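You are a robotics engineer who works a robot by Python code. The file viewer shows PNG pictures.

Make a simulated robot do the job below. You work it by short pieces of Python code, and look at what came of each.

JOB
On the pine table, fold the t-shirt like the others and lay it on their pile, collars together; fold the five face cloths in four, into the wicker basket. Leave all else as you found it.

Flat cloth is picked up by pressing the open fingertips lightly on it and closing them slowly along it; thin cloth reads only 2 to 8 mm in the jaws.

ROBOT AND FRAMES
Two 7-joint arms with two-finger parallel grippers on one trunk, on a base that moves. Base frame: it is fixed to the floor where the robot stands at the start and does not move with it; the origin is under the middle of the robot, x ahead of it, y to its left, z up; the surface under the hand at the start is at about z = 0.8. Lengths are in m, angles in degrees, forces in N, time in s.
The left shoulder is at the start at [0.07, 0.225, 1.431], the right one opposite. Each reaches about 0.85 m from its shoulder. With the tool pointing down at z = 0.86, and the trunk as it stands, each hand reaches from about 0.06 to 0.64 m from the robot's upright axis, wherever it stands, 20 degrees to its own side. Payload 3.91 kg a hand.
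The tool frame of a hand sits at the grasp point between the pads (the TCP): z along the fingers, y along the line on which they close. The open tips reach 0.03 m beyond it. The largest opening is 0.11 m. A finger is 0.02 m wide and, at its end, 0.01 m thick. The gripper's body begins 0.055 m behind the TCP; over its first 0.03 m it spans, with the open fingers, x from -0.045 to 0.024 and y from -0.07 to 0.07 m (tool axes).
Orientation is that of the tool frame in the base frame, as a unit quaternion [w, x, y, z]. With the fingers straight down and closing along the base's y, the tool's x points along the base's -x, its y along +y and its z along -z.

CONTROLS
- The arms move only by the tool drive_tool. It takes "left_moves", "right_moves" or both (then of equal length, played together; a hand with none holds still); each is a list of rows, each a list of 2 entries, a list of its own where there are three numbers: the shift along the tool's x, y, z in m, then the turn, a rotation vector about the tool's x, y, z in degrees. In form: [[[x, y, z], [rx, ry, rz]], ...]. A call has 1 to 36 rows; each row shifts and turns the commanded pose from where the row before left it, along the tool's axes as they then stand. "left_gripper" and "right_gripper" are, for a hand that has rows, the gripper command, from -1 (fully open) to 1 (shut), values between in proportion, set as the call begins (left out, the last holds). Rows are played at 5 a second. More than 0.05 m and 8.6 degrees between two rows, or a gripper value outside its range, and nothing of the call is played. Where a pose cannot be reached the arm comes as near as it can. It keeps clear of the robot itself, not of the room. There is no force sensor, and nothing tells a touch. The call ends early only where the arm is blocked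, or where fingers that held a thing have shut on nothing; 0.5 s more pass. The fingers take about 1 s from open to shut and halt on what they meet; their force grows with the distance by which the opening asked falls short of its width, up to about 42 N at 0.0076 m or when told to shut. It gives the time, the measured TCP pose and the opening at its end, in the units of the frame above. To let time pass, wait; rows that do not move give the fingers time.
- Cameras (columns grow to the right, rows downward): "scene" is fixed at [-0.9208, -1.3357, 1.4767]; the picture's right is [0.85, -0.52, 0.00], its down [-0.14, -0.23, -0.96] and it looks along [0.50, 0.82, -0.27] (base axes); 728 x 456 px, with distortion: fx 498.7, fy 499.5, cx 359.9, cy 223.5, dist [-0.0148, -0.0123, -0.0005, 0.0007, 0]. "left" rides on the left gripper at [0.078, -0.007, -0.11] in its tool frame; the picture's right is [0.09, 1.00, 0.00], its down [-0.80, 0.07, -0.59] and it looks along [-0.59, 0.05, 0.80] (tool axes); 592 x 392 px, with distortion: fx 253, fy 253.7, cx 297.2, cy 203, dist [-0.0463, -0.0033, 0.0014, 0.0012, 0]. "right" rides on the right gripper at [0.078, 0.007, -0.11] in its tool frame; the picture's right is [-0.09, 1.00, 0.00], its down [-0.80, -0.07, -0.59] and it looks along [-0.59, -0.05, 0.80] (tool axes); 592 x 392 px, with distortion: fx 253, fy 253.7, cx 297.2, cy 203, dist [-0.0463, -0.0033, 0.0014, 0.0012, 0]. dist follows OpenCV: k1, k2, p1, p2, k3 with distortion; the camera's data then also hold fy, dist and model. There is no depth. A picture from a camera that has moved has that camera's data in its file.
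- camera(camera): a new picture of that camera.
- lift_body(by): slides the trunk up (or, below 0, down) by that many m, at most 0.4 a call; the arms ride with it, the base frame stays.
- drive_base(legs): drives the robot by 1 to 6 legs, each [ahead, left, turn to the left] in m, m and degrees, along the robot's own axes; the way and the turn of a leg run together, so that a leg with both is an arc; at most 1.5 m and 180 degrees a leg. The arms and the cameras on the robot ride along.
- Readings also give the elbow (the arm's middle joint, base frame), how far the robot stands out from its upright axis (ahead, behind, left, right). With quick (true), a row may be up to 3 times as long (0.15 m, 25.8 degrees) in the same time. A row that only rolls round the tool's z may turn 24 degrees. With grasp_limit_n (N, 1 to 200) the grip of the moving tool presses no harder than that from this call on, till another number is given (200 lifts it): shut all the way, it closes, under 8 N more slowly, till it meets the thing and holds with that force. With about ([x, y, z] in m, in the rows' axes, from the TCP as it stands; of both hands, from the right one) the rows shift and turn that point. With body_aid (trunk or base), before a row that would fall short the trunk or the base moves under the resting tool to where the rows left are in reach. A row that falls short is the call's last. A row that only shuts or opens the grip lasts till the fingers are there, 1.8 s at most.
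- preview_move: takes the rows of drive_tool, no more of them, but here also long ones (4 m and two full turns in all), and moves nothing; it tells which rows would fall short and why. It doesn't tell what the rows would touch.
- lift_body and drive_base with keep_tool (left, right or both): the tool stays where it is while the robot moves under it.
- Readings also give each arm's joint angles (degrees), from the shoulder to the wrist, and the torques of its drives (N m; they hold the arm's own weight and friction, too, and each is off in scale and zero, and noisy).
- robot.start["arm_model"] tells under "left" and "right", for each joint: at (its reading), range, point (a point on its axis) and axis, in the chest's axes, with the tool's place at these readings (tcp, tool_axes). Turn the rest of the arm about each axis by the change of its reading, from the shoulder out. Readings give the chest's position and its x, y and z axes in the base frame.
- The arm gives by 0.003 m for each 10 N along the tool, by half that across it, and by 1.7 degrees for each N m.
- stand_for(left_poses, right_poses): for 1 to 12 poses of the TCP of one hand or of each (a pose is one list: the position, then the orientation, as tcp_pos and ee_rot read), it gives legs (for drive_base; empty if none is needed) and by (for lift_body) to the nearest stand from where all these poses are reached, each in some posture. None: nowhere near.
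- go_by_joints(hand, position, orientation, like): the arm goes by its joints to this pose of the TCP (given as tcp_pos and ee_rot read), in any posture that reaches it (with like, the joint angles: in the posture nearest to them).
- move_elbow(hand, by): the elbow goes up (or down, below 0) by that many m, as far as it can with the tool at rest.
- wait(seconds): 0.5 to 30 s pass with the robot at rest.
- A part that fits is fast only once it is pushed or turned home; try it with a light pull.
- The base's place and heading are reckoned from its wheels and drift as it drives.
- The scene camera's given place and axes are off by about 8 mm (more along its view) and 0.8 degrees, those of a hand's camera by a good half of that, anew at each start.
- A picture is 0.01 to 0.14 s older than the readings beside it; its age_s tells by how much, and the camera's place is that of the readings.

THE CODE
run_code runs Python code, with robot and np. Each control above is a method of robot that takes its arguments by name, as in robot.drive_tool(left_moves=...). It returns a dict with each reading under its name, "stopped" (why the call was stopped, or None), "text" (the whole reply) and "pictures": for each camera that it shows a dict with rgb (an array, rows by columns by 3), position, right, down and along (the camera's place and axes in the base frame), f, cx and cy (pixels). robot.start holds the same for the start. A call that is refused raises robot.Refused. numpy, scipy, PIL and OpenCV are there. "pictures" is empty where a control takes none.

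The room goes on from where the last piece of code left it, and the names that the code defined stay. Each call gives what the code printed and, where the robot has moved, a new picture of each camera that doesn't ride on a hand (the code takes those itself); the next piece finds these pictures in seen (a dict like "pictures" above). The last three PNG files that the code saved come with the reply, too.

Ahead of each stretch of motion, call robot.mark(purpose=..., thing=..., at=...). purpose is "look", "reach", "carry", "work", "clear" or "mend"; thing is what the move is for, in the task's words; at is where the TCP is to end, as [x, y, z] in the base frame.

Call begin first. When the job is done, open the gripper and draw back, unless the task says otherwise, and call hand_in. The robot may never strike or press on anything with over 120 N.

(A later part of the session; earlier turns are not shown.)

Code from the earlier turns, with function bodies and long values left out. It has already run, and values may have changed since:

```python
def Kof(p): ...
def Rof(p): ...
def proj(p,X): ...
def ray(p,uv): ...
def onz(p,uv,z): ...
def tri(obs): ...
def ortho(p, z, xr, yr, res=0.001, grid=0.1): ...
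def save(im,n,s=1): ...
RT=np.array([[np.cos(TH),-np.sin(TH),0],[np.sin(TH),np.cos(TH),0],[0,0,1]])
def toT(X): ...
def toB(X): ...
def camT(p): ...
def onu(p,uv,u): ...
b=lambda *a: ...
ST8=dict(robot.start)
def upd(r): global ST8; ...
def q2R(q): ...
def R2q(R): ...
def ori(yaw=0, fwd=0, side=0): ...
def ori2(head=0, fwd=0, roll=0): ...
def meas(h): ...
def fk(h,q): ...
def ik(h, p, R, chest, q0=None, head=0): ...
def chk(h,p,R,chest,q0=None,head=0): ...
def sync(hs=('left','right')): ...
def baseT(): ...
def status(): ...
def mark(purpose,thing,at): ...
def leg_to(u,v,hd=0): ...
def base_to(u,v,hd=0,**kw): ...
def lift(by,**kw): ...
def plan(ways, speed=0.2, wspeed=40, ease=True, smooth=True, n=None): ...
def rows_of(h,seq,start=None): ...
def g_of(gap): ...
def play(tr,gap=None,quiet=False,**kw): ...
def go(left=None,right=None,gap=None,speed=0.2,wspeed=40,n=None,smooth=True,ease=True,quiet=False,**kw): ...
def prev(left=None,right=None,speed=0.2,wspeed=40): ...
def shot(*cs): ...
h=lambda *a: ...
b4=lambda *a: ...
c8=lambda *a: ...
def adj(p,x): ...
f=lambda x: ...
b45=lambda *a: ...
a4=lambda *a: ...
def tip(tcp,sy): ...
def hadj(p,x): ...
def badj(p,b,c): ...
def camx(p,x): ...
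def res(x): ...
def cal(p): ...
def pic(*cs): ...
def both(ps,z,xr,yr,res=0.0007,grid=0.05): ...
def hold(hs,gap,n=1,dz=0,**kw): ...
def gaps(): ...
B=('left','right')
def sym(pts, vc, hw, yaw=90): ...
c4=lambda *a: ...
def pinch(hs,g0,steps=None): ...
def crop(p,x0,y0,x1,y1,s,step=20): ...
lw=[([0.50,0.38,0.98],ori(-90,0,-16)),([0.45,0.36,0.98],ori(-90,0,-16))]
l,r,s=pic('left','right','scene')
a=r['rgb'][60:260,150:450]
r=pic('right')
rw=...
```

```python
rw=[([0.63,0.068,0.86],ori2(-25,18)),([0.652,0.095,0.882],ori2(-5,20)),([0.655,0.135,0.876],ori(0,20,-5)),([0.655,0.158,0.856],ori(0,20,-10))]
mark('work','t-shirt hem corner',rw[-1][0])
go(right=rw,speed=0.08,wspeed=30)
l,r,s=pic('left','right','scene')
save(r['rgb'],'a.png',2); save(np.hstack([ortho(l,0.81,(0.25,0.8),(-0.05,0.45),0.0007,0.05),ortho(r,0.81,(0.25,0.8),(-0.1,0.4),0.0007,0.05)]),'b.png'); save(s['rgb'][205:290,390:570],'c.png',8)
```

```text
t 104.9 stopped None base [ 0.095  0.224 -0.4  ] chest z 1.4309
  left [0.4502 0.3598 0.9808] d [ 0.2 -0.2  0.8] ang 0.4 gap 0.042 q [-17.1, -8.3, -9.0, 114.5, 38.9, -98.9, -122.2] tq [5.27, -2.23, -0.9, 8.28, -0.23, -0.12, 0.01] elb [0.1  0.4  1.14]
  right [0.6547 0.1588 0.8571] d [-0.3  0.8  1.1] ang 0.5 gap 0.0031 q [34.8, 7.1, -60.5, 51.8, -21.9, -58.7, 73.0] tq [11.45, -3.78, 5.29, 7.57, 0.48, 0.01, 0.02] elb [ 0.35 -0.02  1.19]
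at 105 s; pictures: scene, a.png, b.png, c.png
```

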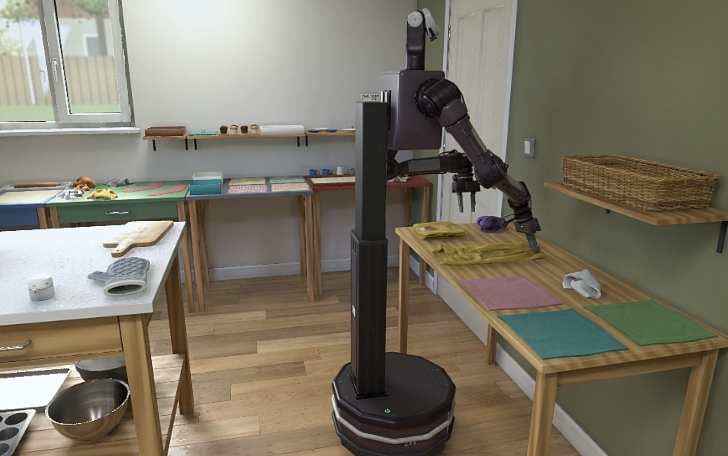

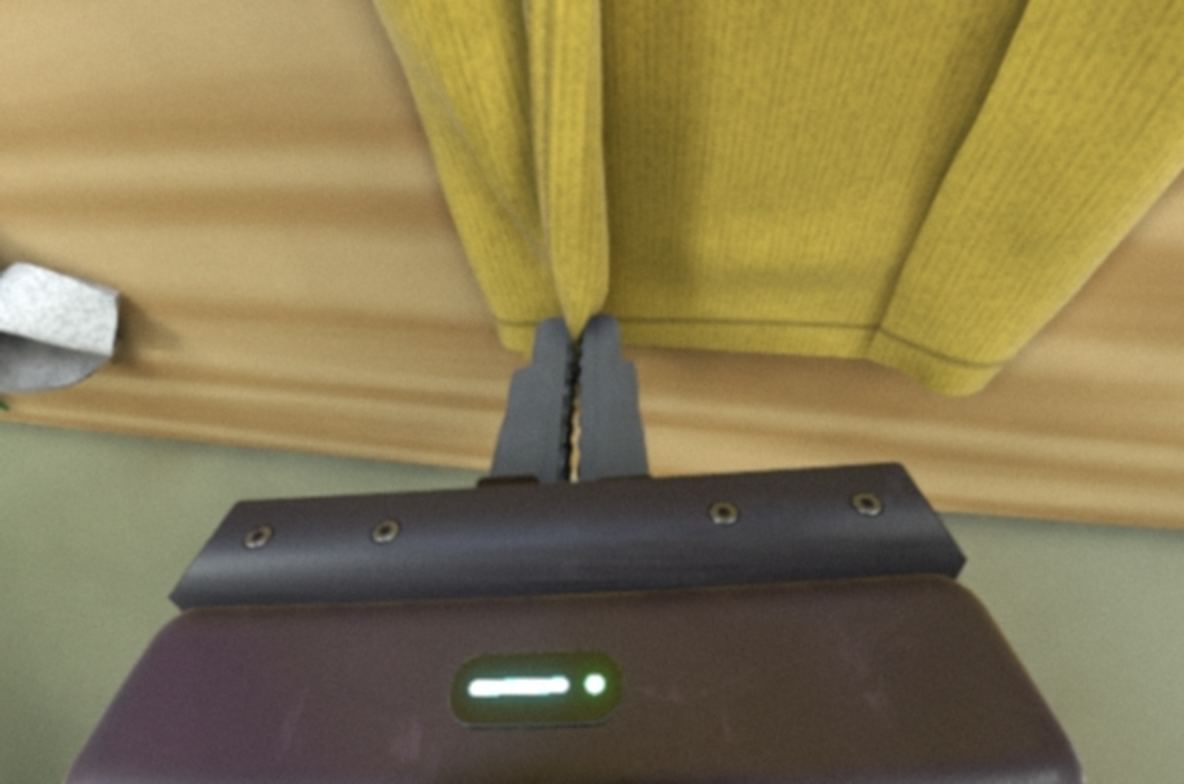

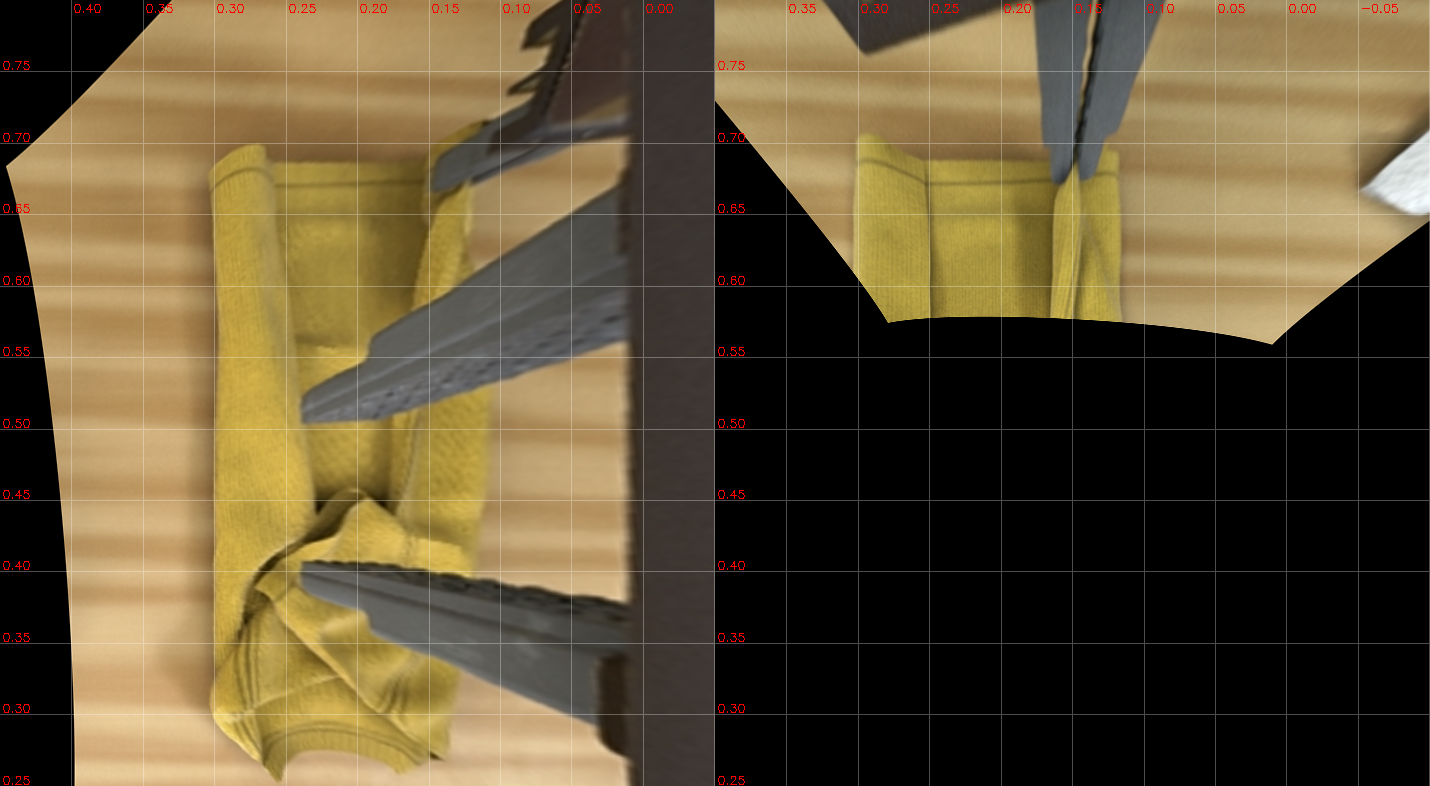

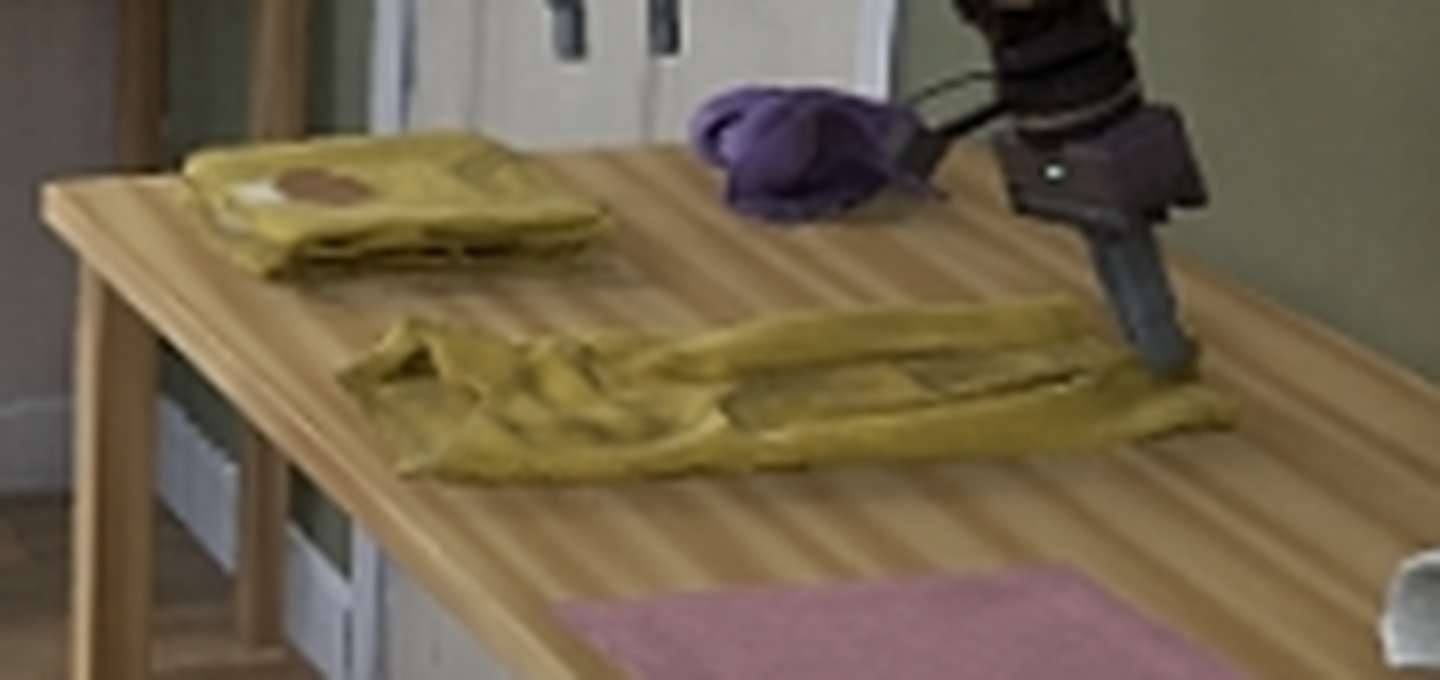

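```python
mark('work','t-shirt hem corner',[0.65,0.215,0.845])
hold(['right'],0.03,dz=-0.004)
go(right=[([0.652,0.185,0.846],ori(0,20,-5)),([0.65,0.218,0.844],ori(0,20,0)),([0.645,0.22,0.865],None)],speed=0.07,quiet=True)
mark('reach','t-shirt shoulders',[0.36,0.09,0.95])
lw=[([0.42,0.35,0.97],ori(-90,0,-14)),([0.38,0.335,0.95],ori(-90,0,-10))]
rw=[([0.56,0.15,0.93],ori(25,10,0)),([0.40,0.085,0.95],ori(90,0,10))]
prev(lw,rw)
```

```text
13 rows; every row is in reach
at 108 s; pictures: scene
```

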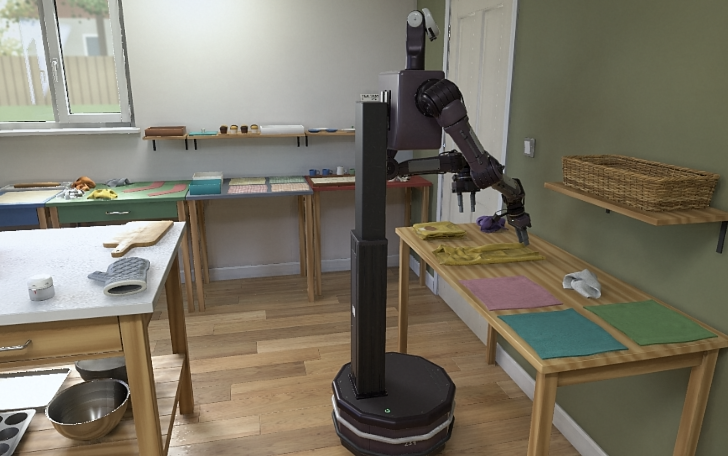

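```python
go(lw,rw,gap=0.04,speed=0.18)
l,r,s=pic('left','right','scene')
save(np.hstack([crop(l,150,30,450,250,2.5),crop(r,150,30,450,250,2.5)]),'a.png'); save(np.hstack([ortho(l,0.81,(0.2,0.75),(-0.05,0.45),0.0007,0.05),ortho(r,0.81,(0.2,0.75),(-0.05,0.45),0.0007,0.05)]),'b.png'); save(s['rgb'][205:290,390:570],'c.png',8)
```

```text
t 111.0 stopped None base [ 0.095  0.224 -0.4  ] chest z 1.4311
  left [0.3801 0.3339 0.9511] d [ 0.1 -1.1  1.1] ang 0.4 gap 0.0389 q [-29.5, -2.0, -20.8, 118.5, 41.3, -87.2, -114.1] tq [1.28, -1.95, -0.96, 8.61, -0.17, -0.05, 0.01] elb [0.04 0.43 1.16]
  right [0.3986 0.0839 0.9503] d [-1.4 -1.1  0.3] ang 0.3 gap 0.04 q [14.7, 45.4, -49.5, 112.8, -73.9, -42.4, 38.1] tq [6.23, 4.41, 5.38, 6.82, 0.15, 0.1, 0.01] elb [ 0.24 -0.21  1.22]
at 111 s; pictures: scene, a.png, b.png, c.png
```

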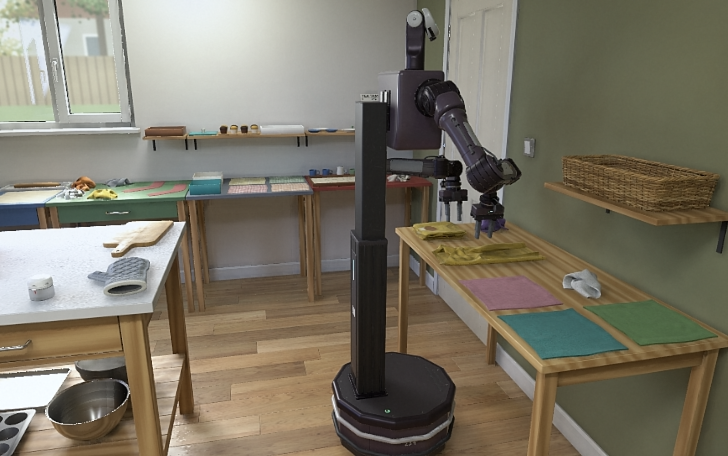

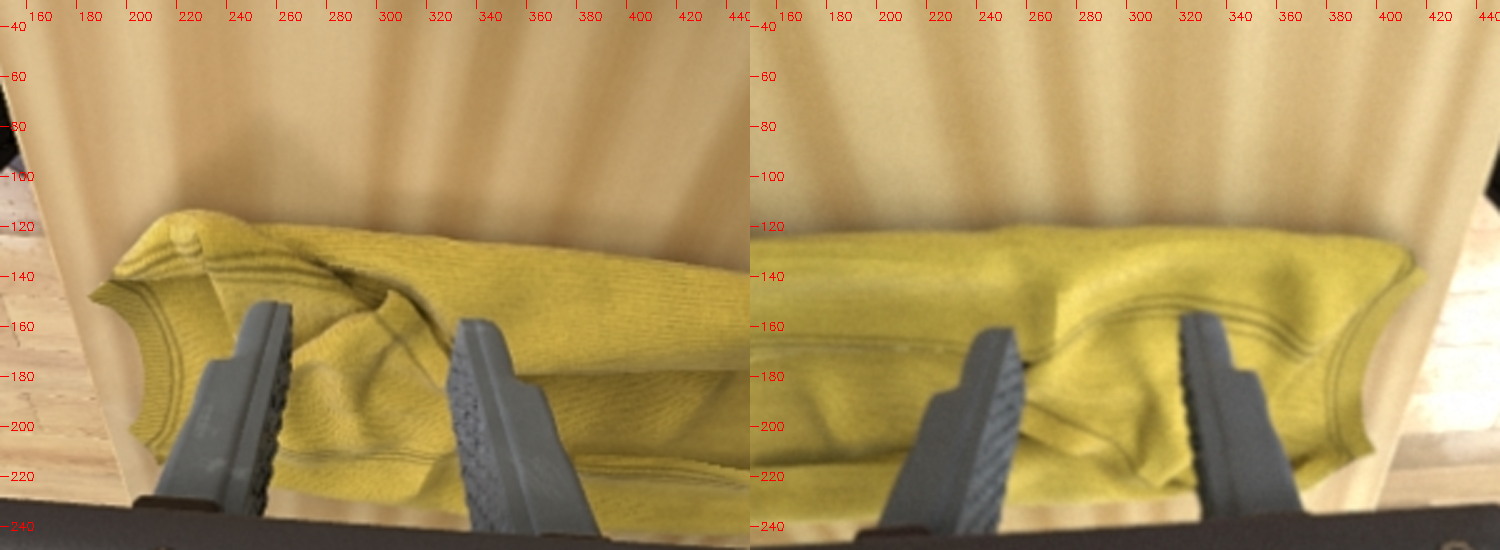

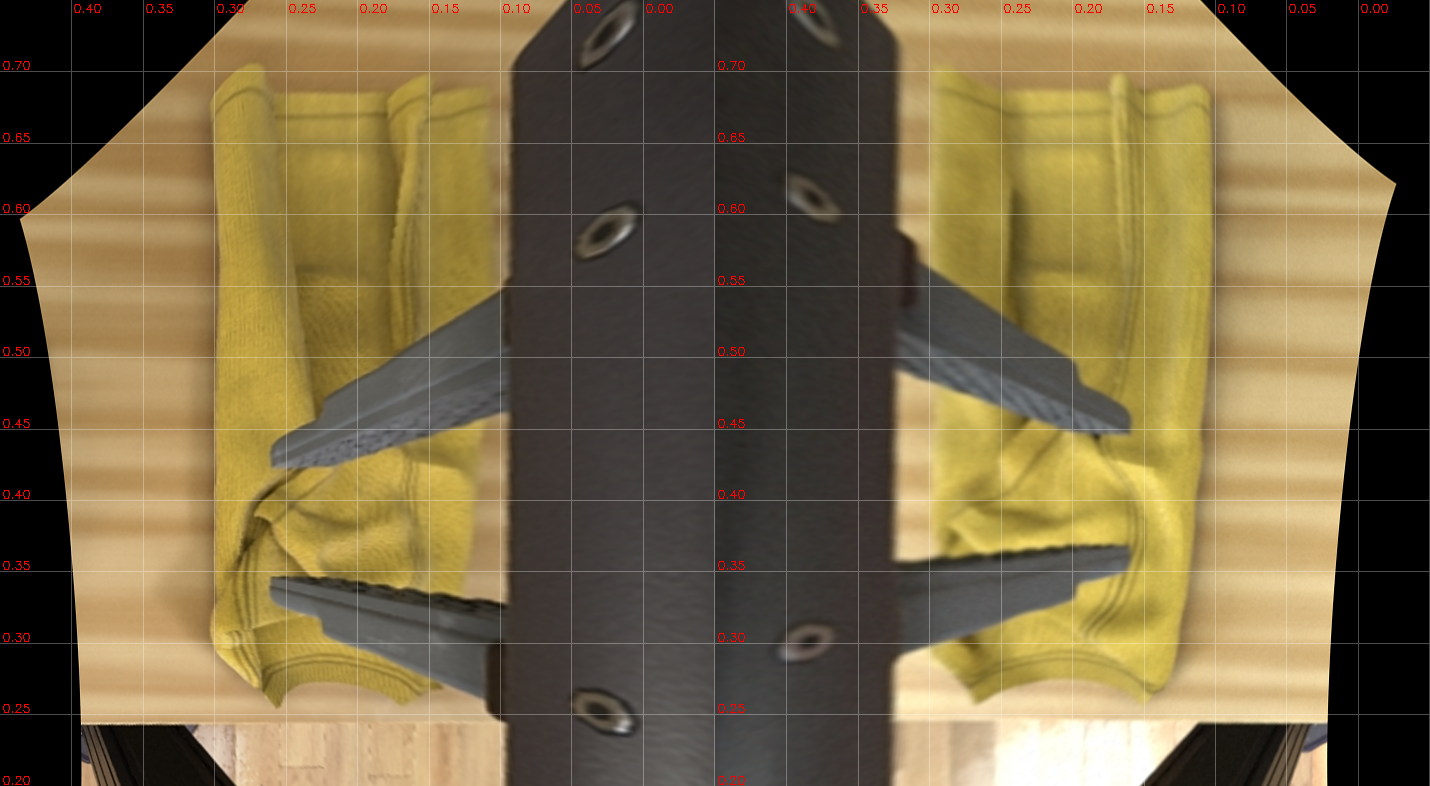

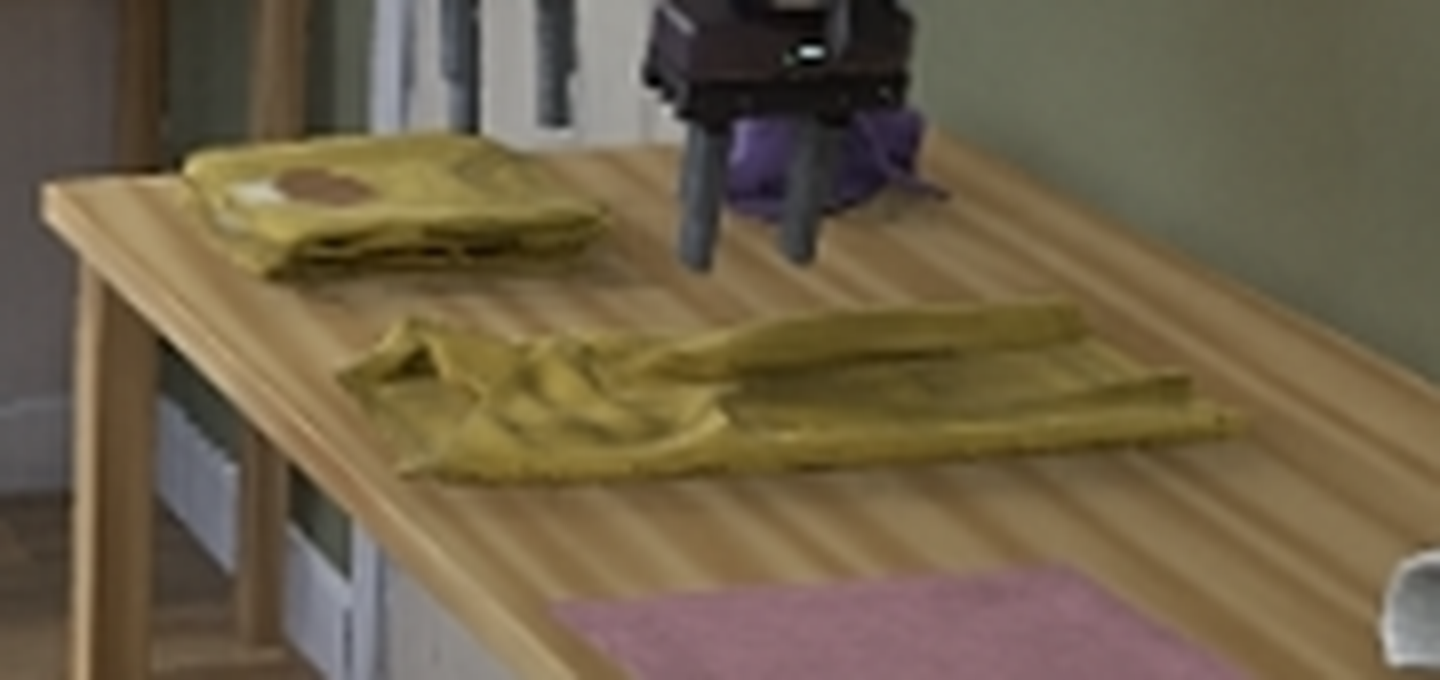

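```python
OL=ori(-90,5,-10); OR=ori(90,5,10)
lw=[([0.30,0.29,0.885],OL),([0.284,0.284,0.86],OL),([0.284,0.284,0.8325],OL)]
rw=[([0.30,0.135,0.885],OR),([0.279,0.141,0.86],OR),([0.279,0.141,0.8325],OR)]
prev(lw,rw)
mark('reach','t-shirt shoulders',rw[-1][0])
go(lw,rw,gap={'left':0.046,'right':0.042},speed=0.1)
l,r=pic('left','right')
save(np.hstack([crop(l,150,30,450,250,2.5),crop(r,150,30,450,250,2.5)]),'a.png')
```

```text
5 rows; every row is in reach
t 114.4 stopped None base [ 0.095  0.224 -0.4  ] chest z 1.4312
  left [0.2836 0.2829 0.8349] d [-0.4 -1.1  2.4] ang 0.3 gap 0.046 q [-42.2, 2.3, -23.9, 103.8, 10.8, -54.8, -80.3] tq [-3.23, -0.89, -1.56, 7.04, -0.05, -0.04, 0.03] elb [-0.02  0.45  1.2 ]
  right [0.278  0.141  0.8338] d [-1.  -0.   1.3] ang 0.2 gap 0.04 q [3.7, 42.9, -77.0, 104.8, -14.5, -51.4, 3.8] tq [1.41, 4.19, 1.85, 8.35, 0.16, 0.18, -0.05] elb [ 0.19 -0.19  1.2 ]
at 115 s; pictures: scene, a.png
```

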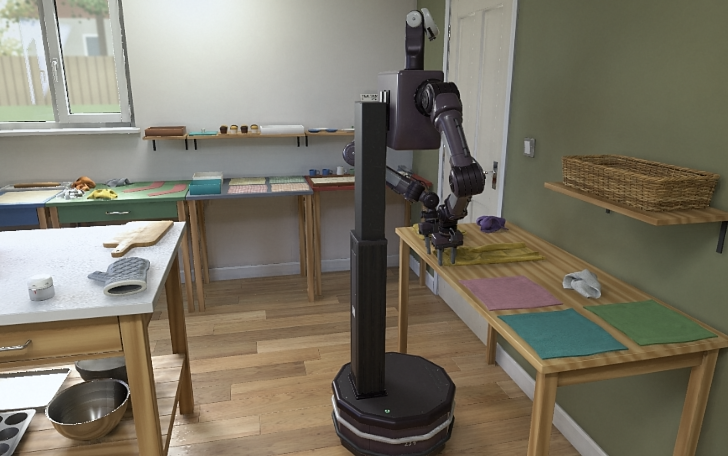

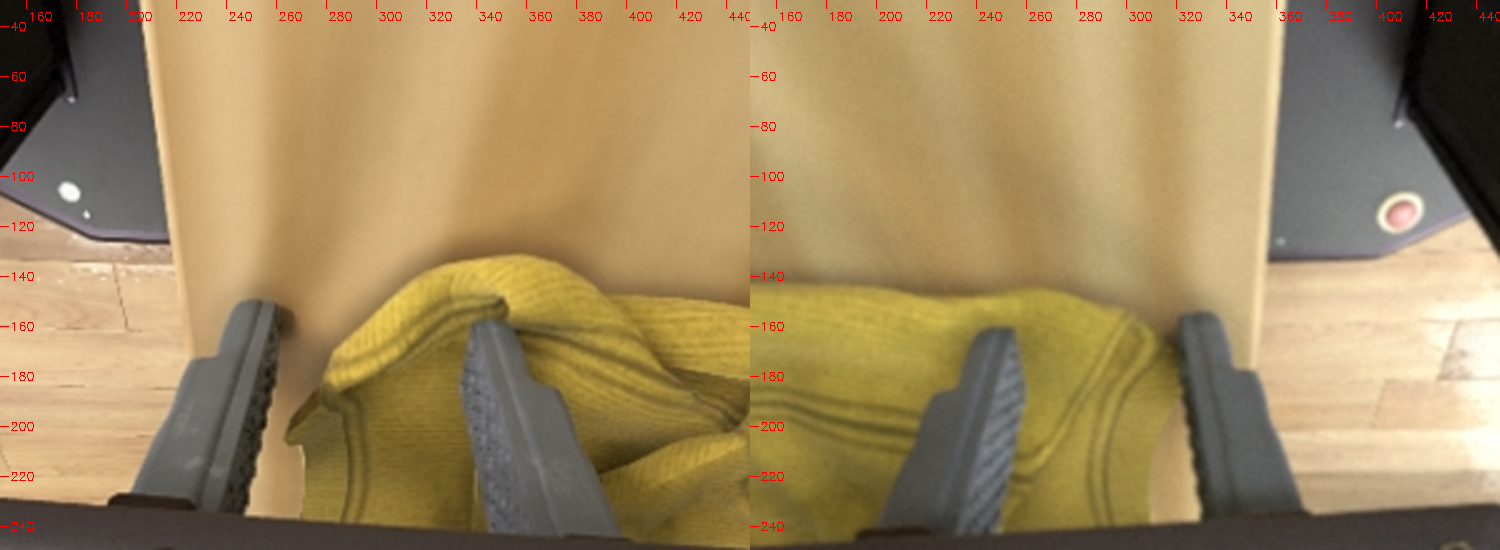

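```python
hold(B,0.03); hold(B,0.017); hold(B,0.0); status()
l,r=pic('left','right')
save(np.hstack([crop(l,150,30,450,250,2.5),crop(r,150,30,450,250,2.5)]),'a.png')
def sym2(pts,vl,vr,lean=10):
    return [([u,vl,z],ori(-90,f,-lean)) for u,z,f in pts],[([u,vr,z],ori(90,f,lean)) for u,z,f in pts]
arc=[(0.305,0.895,3),(0.375,0.962,3),(0.465,0.985,6),(0.56,0.955,12),(0.625,0.90,17),(0.652,0.872,20)]
lw,rw=sym2(arc,0.284,0.14)
prev(lw,rw)
```

```text
t 121.8 stopped None base [ 0.095  0.224 -0.4  ] chest z 1.4313
  left [0.2838 0.2832 0.8358] d [-0.2 -0.8  3.3] ang 0.2 gap 0.0046 q [-42.2, 2.2, -23.8, 104.0, 10.7, -55.1, -80.2] tq [-3.41, -1.09, -1.42, 5.57, -0.13, -0.13, 0.03] elb [-0.02  0.45  1.2 ]
  right [0.2781 0.1407 0.835 ] d [-0.9 -0.3  2.5] ang 0.5 gap 0.0037 q [3.7, 43.2, -77.2, 105.1, -13.9, -51.2, 3.6] tq [1.21, 4.51, 1.21, 6.42, -0.19, -0.04, 0.02] elb [ 0.19 -0.19  1.2 ]
13 rows; every row is in reach
at 122 s; pictures: scene, a.png
```

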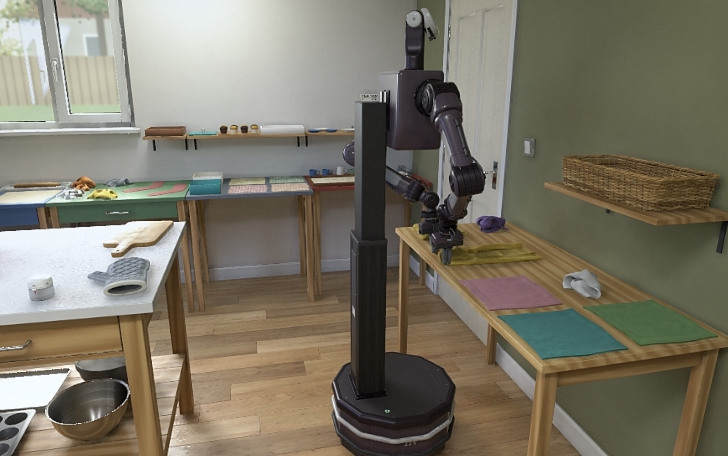

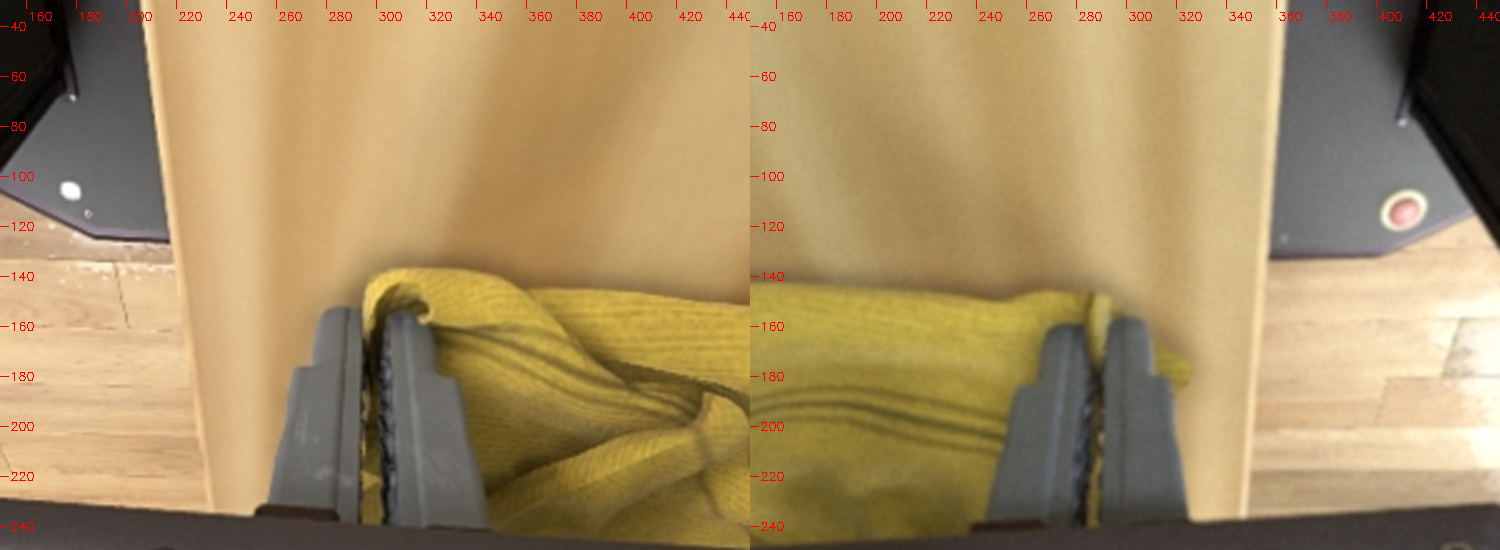

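```python
mark('work','t-shirt',rw[-1][0])
go(lw[:3],rw[:3],speed=0.12)
l,r,s=pic('left','right','scene')
save(np.hstack([l['rgb'],r['rgb']]),'a.png',1.3); save(s['rgb'][185:290,390:570],'c.png',8)
```

```text
t 124.5 stopped None base [ 0.095  0.224 -0.4  ] chest z 1.4319
  left [0.465  0.2833 0.9861] d [ 0.  -0.7  1.1] ang 0.4 gap 0.0037 q [-16.0, -1.3, -23.4, 113.4, 15.3, -89.8, -83.0] tq [4.83, -2.15, -0.65, 8.97, -0.13, 0.26, 0.05] elb [0.11 0.43 1.14]
  right [0.4639 0.1392 0.9862] d [-1.1 -0.8  1.2] ang 0.2 gap 0.0035 q [36.2, 38.0, -65.0, 108.5, -75.2, -41.3, 51.3] tq [8.49, 2.79, 7.69, 6.08, 0.46, -0.11, -0.04] elb [ 0.32 -0.17  1.24]
at 126 s; pictures: scene, a.png, c.png
```

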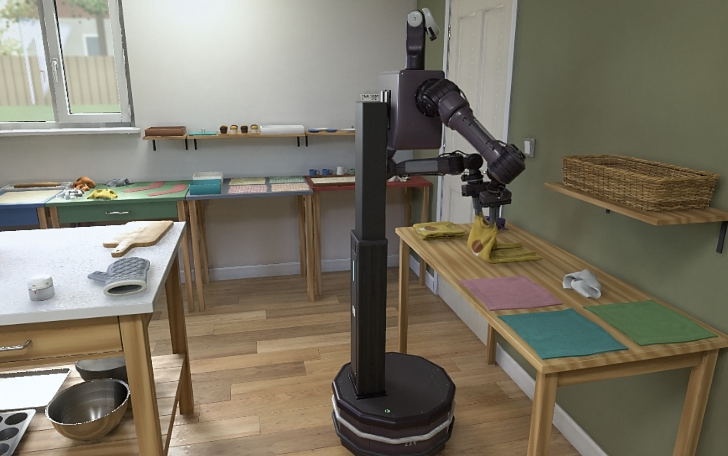

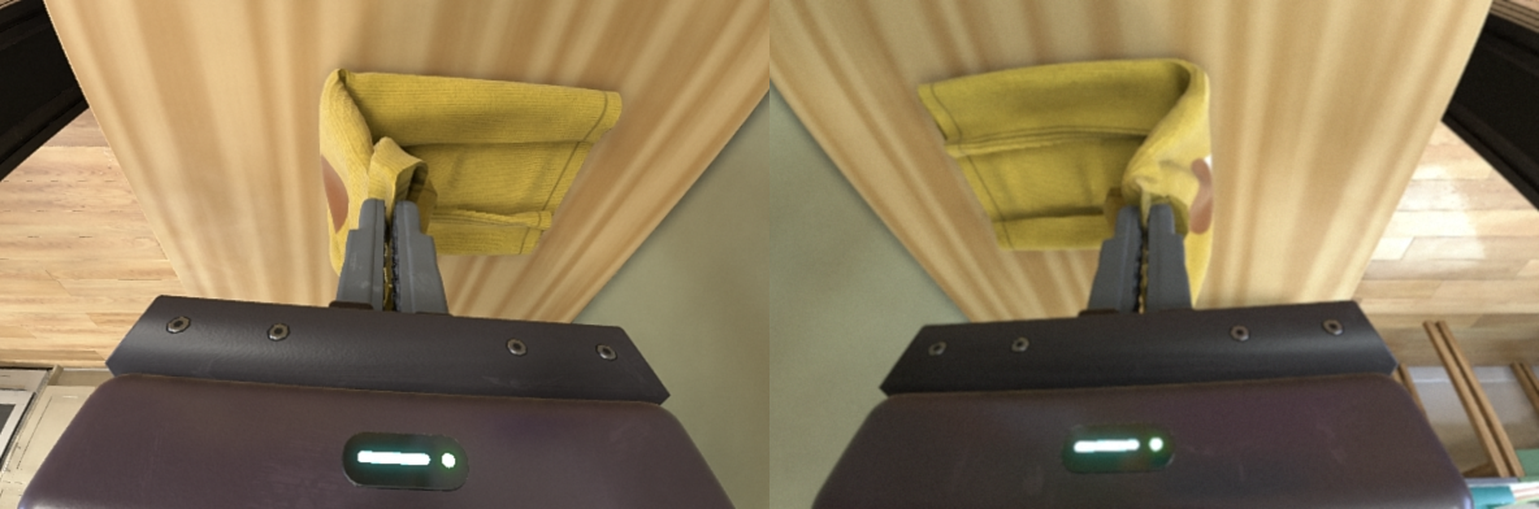

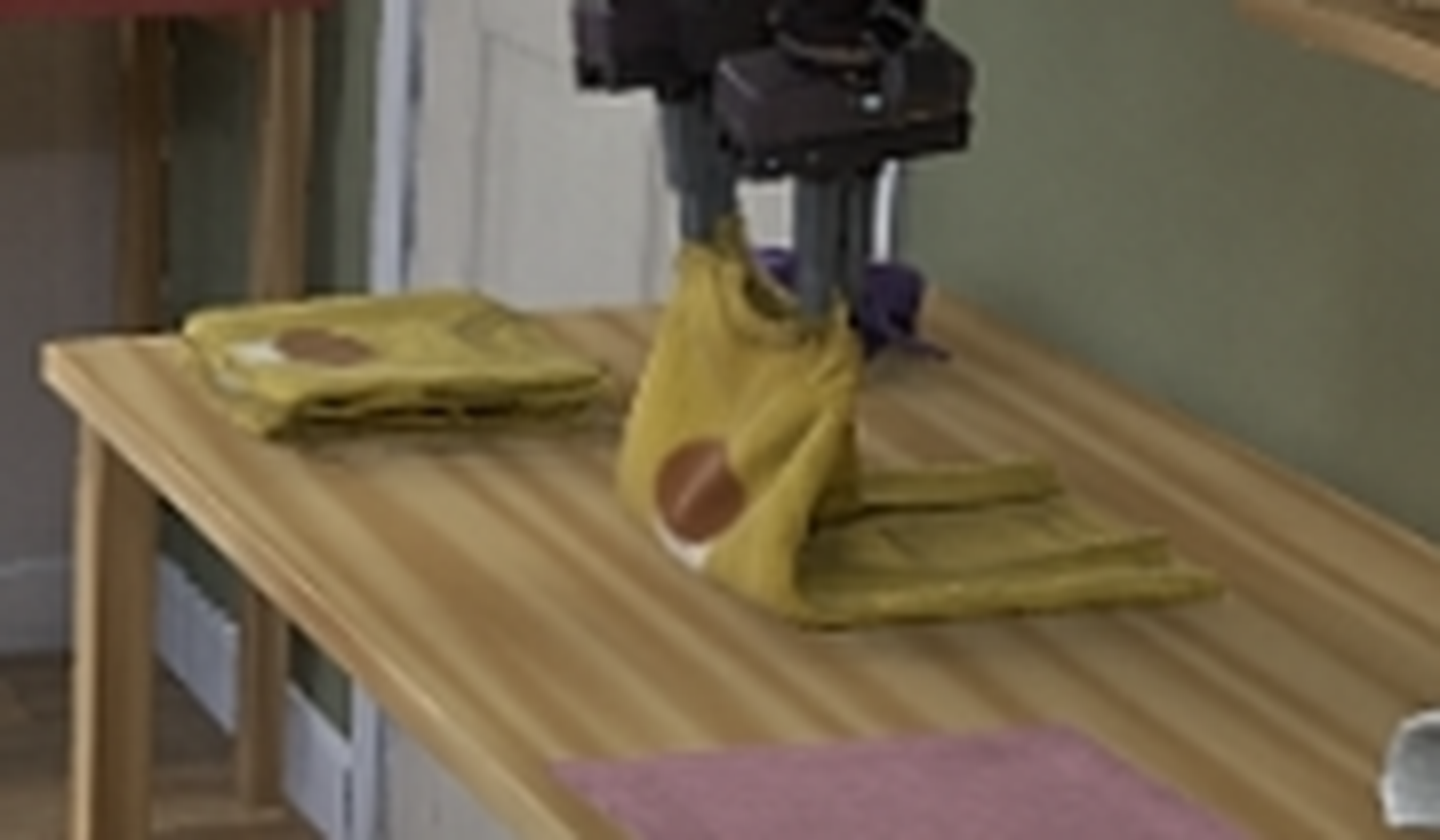

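```python
print(onz(l,np.array([[582,160],[552,215],[620,93]])/1.3,0.806),onz(r,np.array([[962-770,165],[988-770,220],[920-770,86],[1205-770,70]])/1.3,0.806))
def armpts(h_):
    C=RT.T@np.array(ST8['chest axes']); c=toT(ST8['chest position'])
    a,b_,pts=fk(h_,ST8[h_+'_joint angles']); return pts@C.T+c, C@a+c
SHELF=(np.array([0.585,-0.51,1.11]),np.array([0.84,0.015,1.136])); BASK=(np.array([0.615,-0.45,1.136]),np.array([0.84,-0.02,1.24]))
def clr(pts,tcp):
    P_=np.r_[pts[3:7],[tcp]]; o=[]
    for a,b_ in zip(P_[:-1],P_[1:]):
        X=a+(b_-a)*np.linspace(0,1,20)[:,None]
        o.append(min(np.linalg.norm(np.maximum(0,np.maximum(lo-X,X-hi)),axis=1).min() for lo,hi in(SHELF,BASK)))
    return np.round(o,3)
print(armpts('right'),clr(*armpts('right')))
arc=[(0.55,0.955,13),(0.60,0.915,20)]
lw,rw=sym2(arc,0.282,0.136)
go(lw,rw,speed=0.1)
print(clr(*armpts('right')))
l,r,s=pic('left','right','scene')
save(np.hstack([l['rgb'],r['rgb']]),'a.png',1.3); save(s['rgb'][165:290,390:600],'c.png',7)
```

```text
[[0.6752 0.2395 0.806 ]
 [0.677  0.1707 0.806 ]
 [0.6756 0.3039 0.806 ]] [[0.676  0.1841 0.806 ]
 [0.6828 0.2552 0.806 ]
 [0.6744 0.1074 0.806 ]
 [0.4333 0.1198 0.806 ]]
(array([[0.2502, 0.1386, 1.4326],
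       [0.293 , 0.0831, 1.4327],
       [0.3603, 0.065 , 1.3757],
       [0.519 , 0.0421, 1.2387],
       [0.4921, 0.3264, 1.2291],
       [0.4416, 0.3389, 1.1751],
       [0.4406, 0.3501, 1.1213]]), array([0.4381, 0.3776, 0.9891])) [0.114 0.338 0.356 0.365]
t 128.8 stopped None base [ 0.095  0.224 -0.4  ] chest z 1.4319
  left [0.6    0.281  0.9156] d [-0.  -1.   0.6] ang 0.2 gap 0.0037 q [-0.9, -8.6, -14.1, 85.3, 8.6, -64.4, -84.2] tq [10.31, -3.58, -0.48, 8.7, -0.23, 0.4, -0.01] elb [0.18 0.4  1.14]
  right [0.5987 0.1351 0.9158] d [-1.3 -0.9  0.8] ang 0.4 gap 0.0035 q [38.5, 32.3, -70.7, 83.9, -40.7, -40.1, 19.0] tq [10.51, 1.61, 8.26, 5.99, 0.71, -0.03, 0.04] elb [ 0.34 -0.15  1.23]
[0.13  0.331 0.382 0.405]
at 129 s; pictures: scene, a.png, c.png
```

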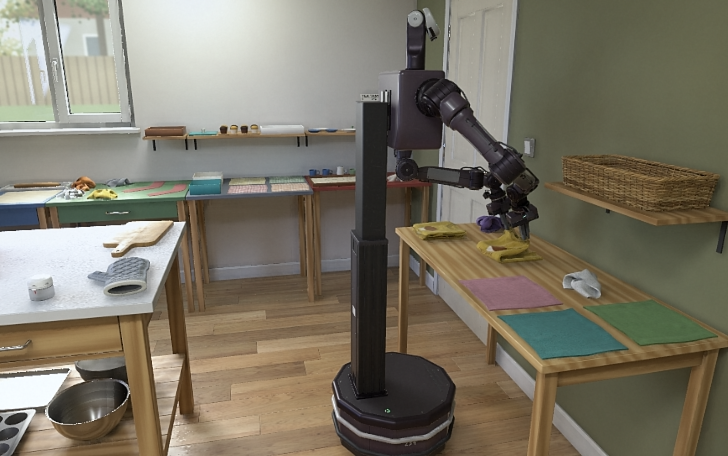

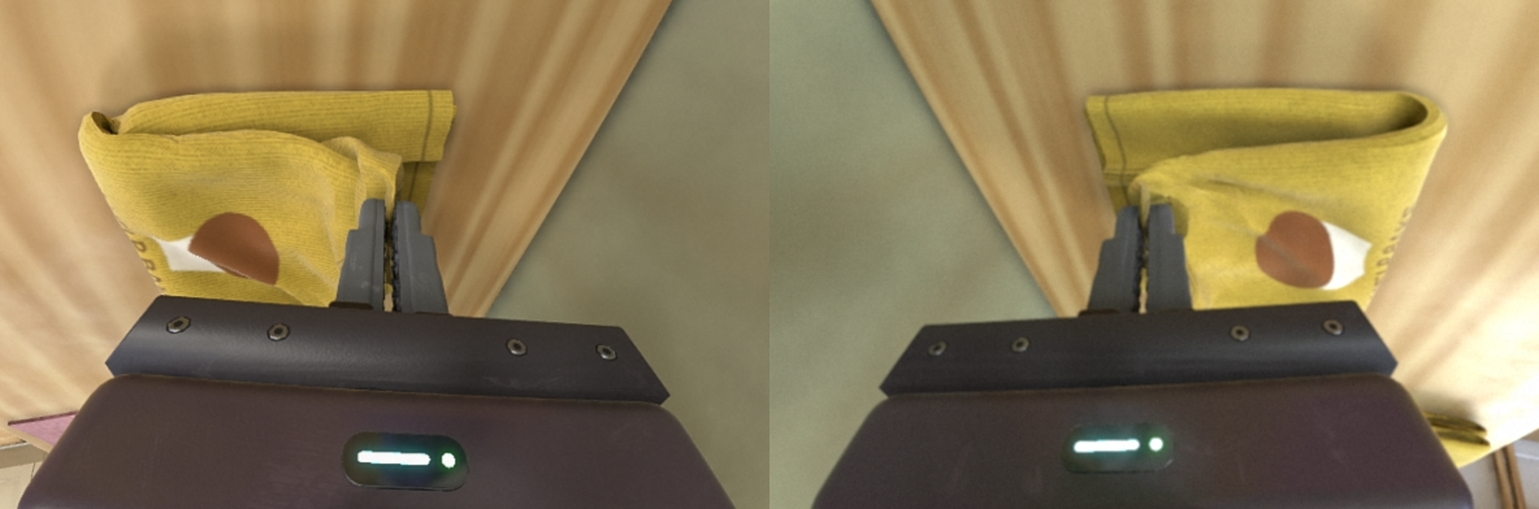

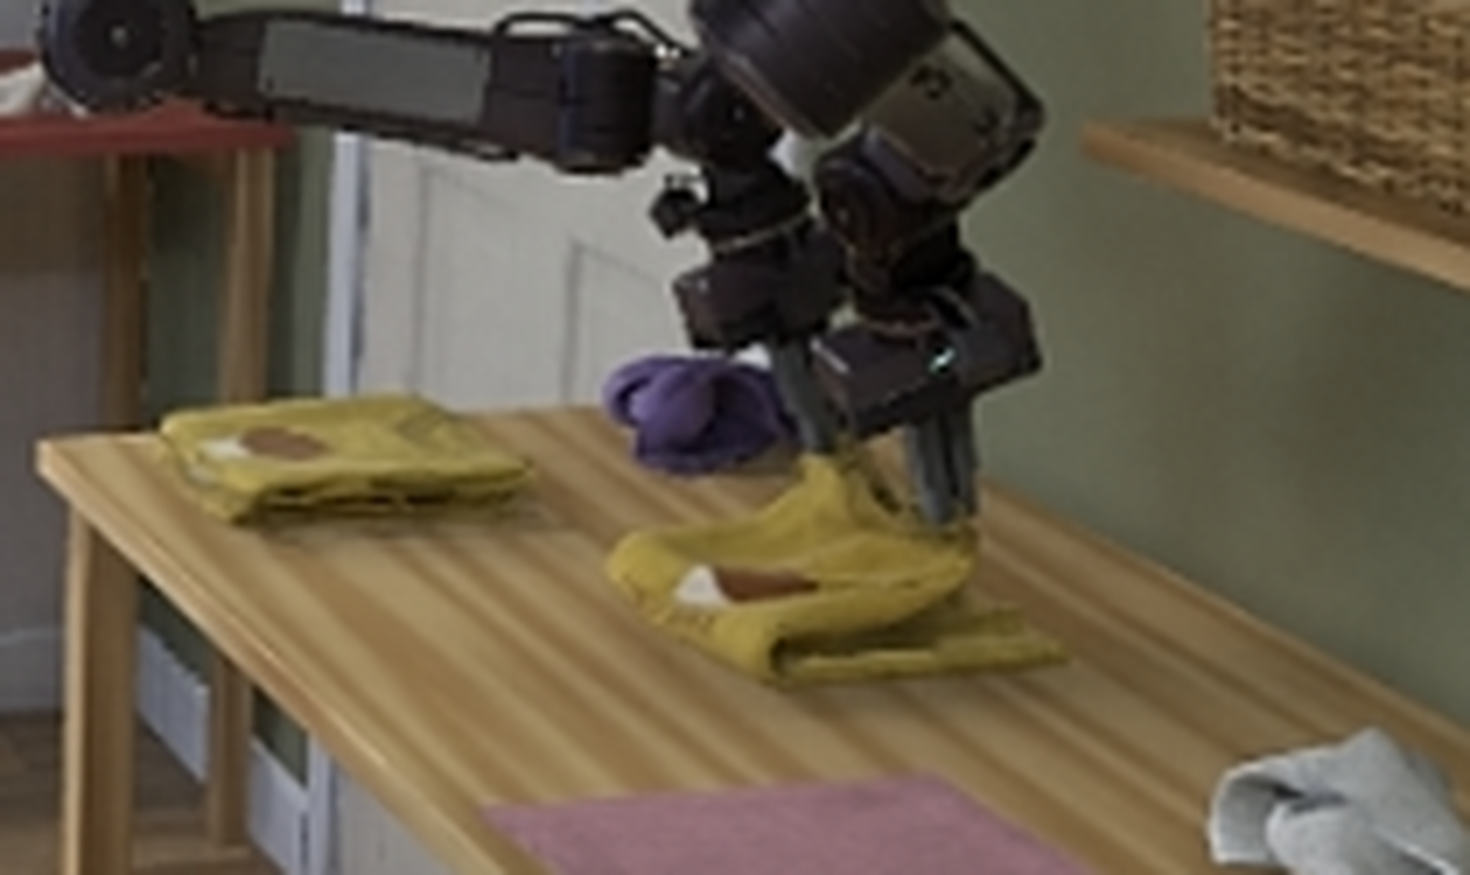

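```python
def armpts(h_):
    C=RT.T@np.array(ST8['chest axes']).T; c=toT(ST8['chest position'])
    a,b_,pts=fk(h_,ST8[h_+'_joint angles']); return pts@C.T+c, C@a+c
print(armpts('right'),clr(*armpts('right')))
lw,rw=sym2([(0.63,0.885,24),(0.642,0.858,26)],0.284,0.133)
prev(lw,rw)
go(lw,rw,speed=0.07)
print(clr(*armpts('right')))
l,r,s=pic('left','right','scene')
save(np.hstack([l['rgb'],r['rgb']]),'a.png',1.3); save(np.hstack([ortho(l,0.82,(0.35,0.8),(0.05,0.4),0.0005,0.05),ortho(r,0.82,(0.35,0.8),(0.05,0.4),0.0005,0.05)]),'b.png')
```

```text
(array([[ 0.1698,  0.065 ,  1.4319],
       [ 0.1695, -0.005 ,  1.4318],
       [ 0.2166, -0.0533,  1.3722],
       [ 0.3379, -0.1499,  1.2292],
       [ 0.5262,  0.0469,  1.1429],
       [ 0.5311,  0.1025,  1.0927],
       [ 0.5502,  0.1118,  1.042 ]]), array([0.597 , 0.1346, 0.9174])) [0.067 0.067 0.104 0.123]
2 rows; every row is in reach
t 130.4 stopped None base [ 0.095  0.224 -0.4  ] chest z 1.4309
  left [0.6419 0.2827 0.8591] d [-0.1 -1.3  1.1] ang 0.3 gap 0.0037 q [6.7, -7.5, -12.9, 67.2, 3.7, -47.8, -78.6] tq [11.15, -2.4, -0.12, 8.88, 0.19, 0.37, -0.01] elb [0.22 0.4  1.14]
  right [0.6406 0.1325 0.8585] d [-1.4 -0.5  0.5] ang 0.4 gap 0.0035 q [38.7, 25.6, -76.8, 67.5, -23.2, -33.0, 7.8] tq [10.94, 2.1, 7.3, 5.41, 1.02, -0.18, -0.04] elb [ 0.35 -0.12  1.22]
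[0.071 0.071 0.123 0.162]
at 130 s; pictures: scene, a.png, b.png
```

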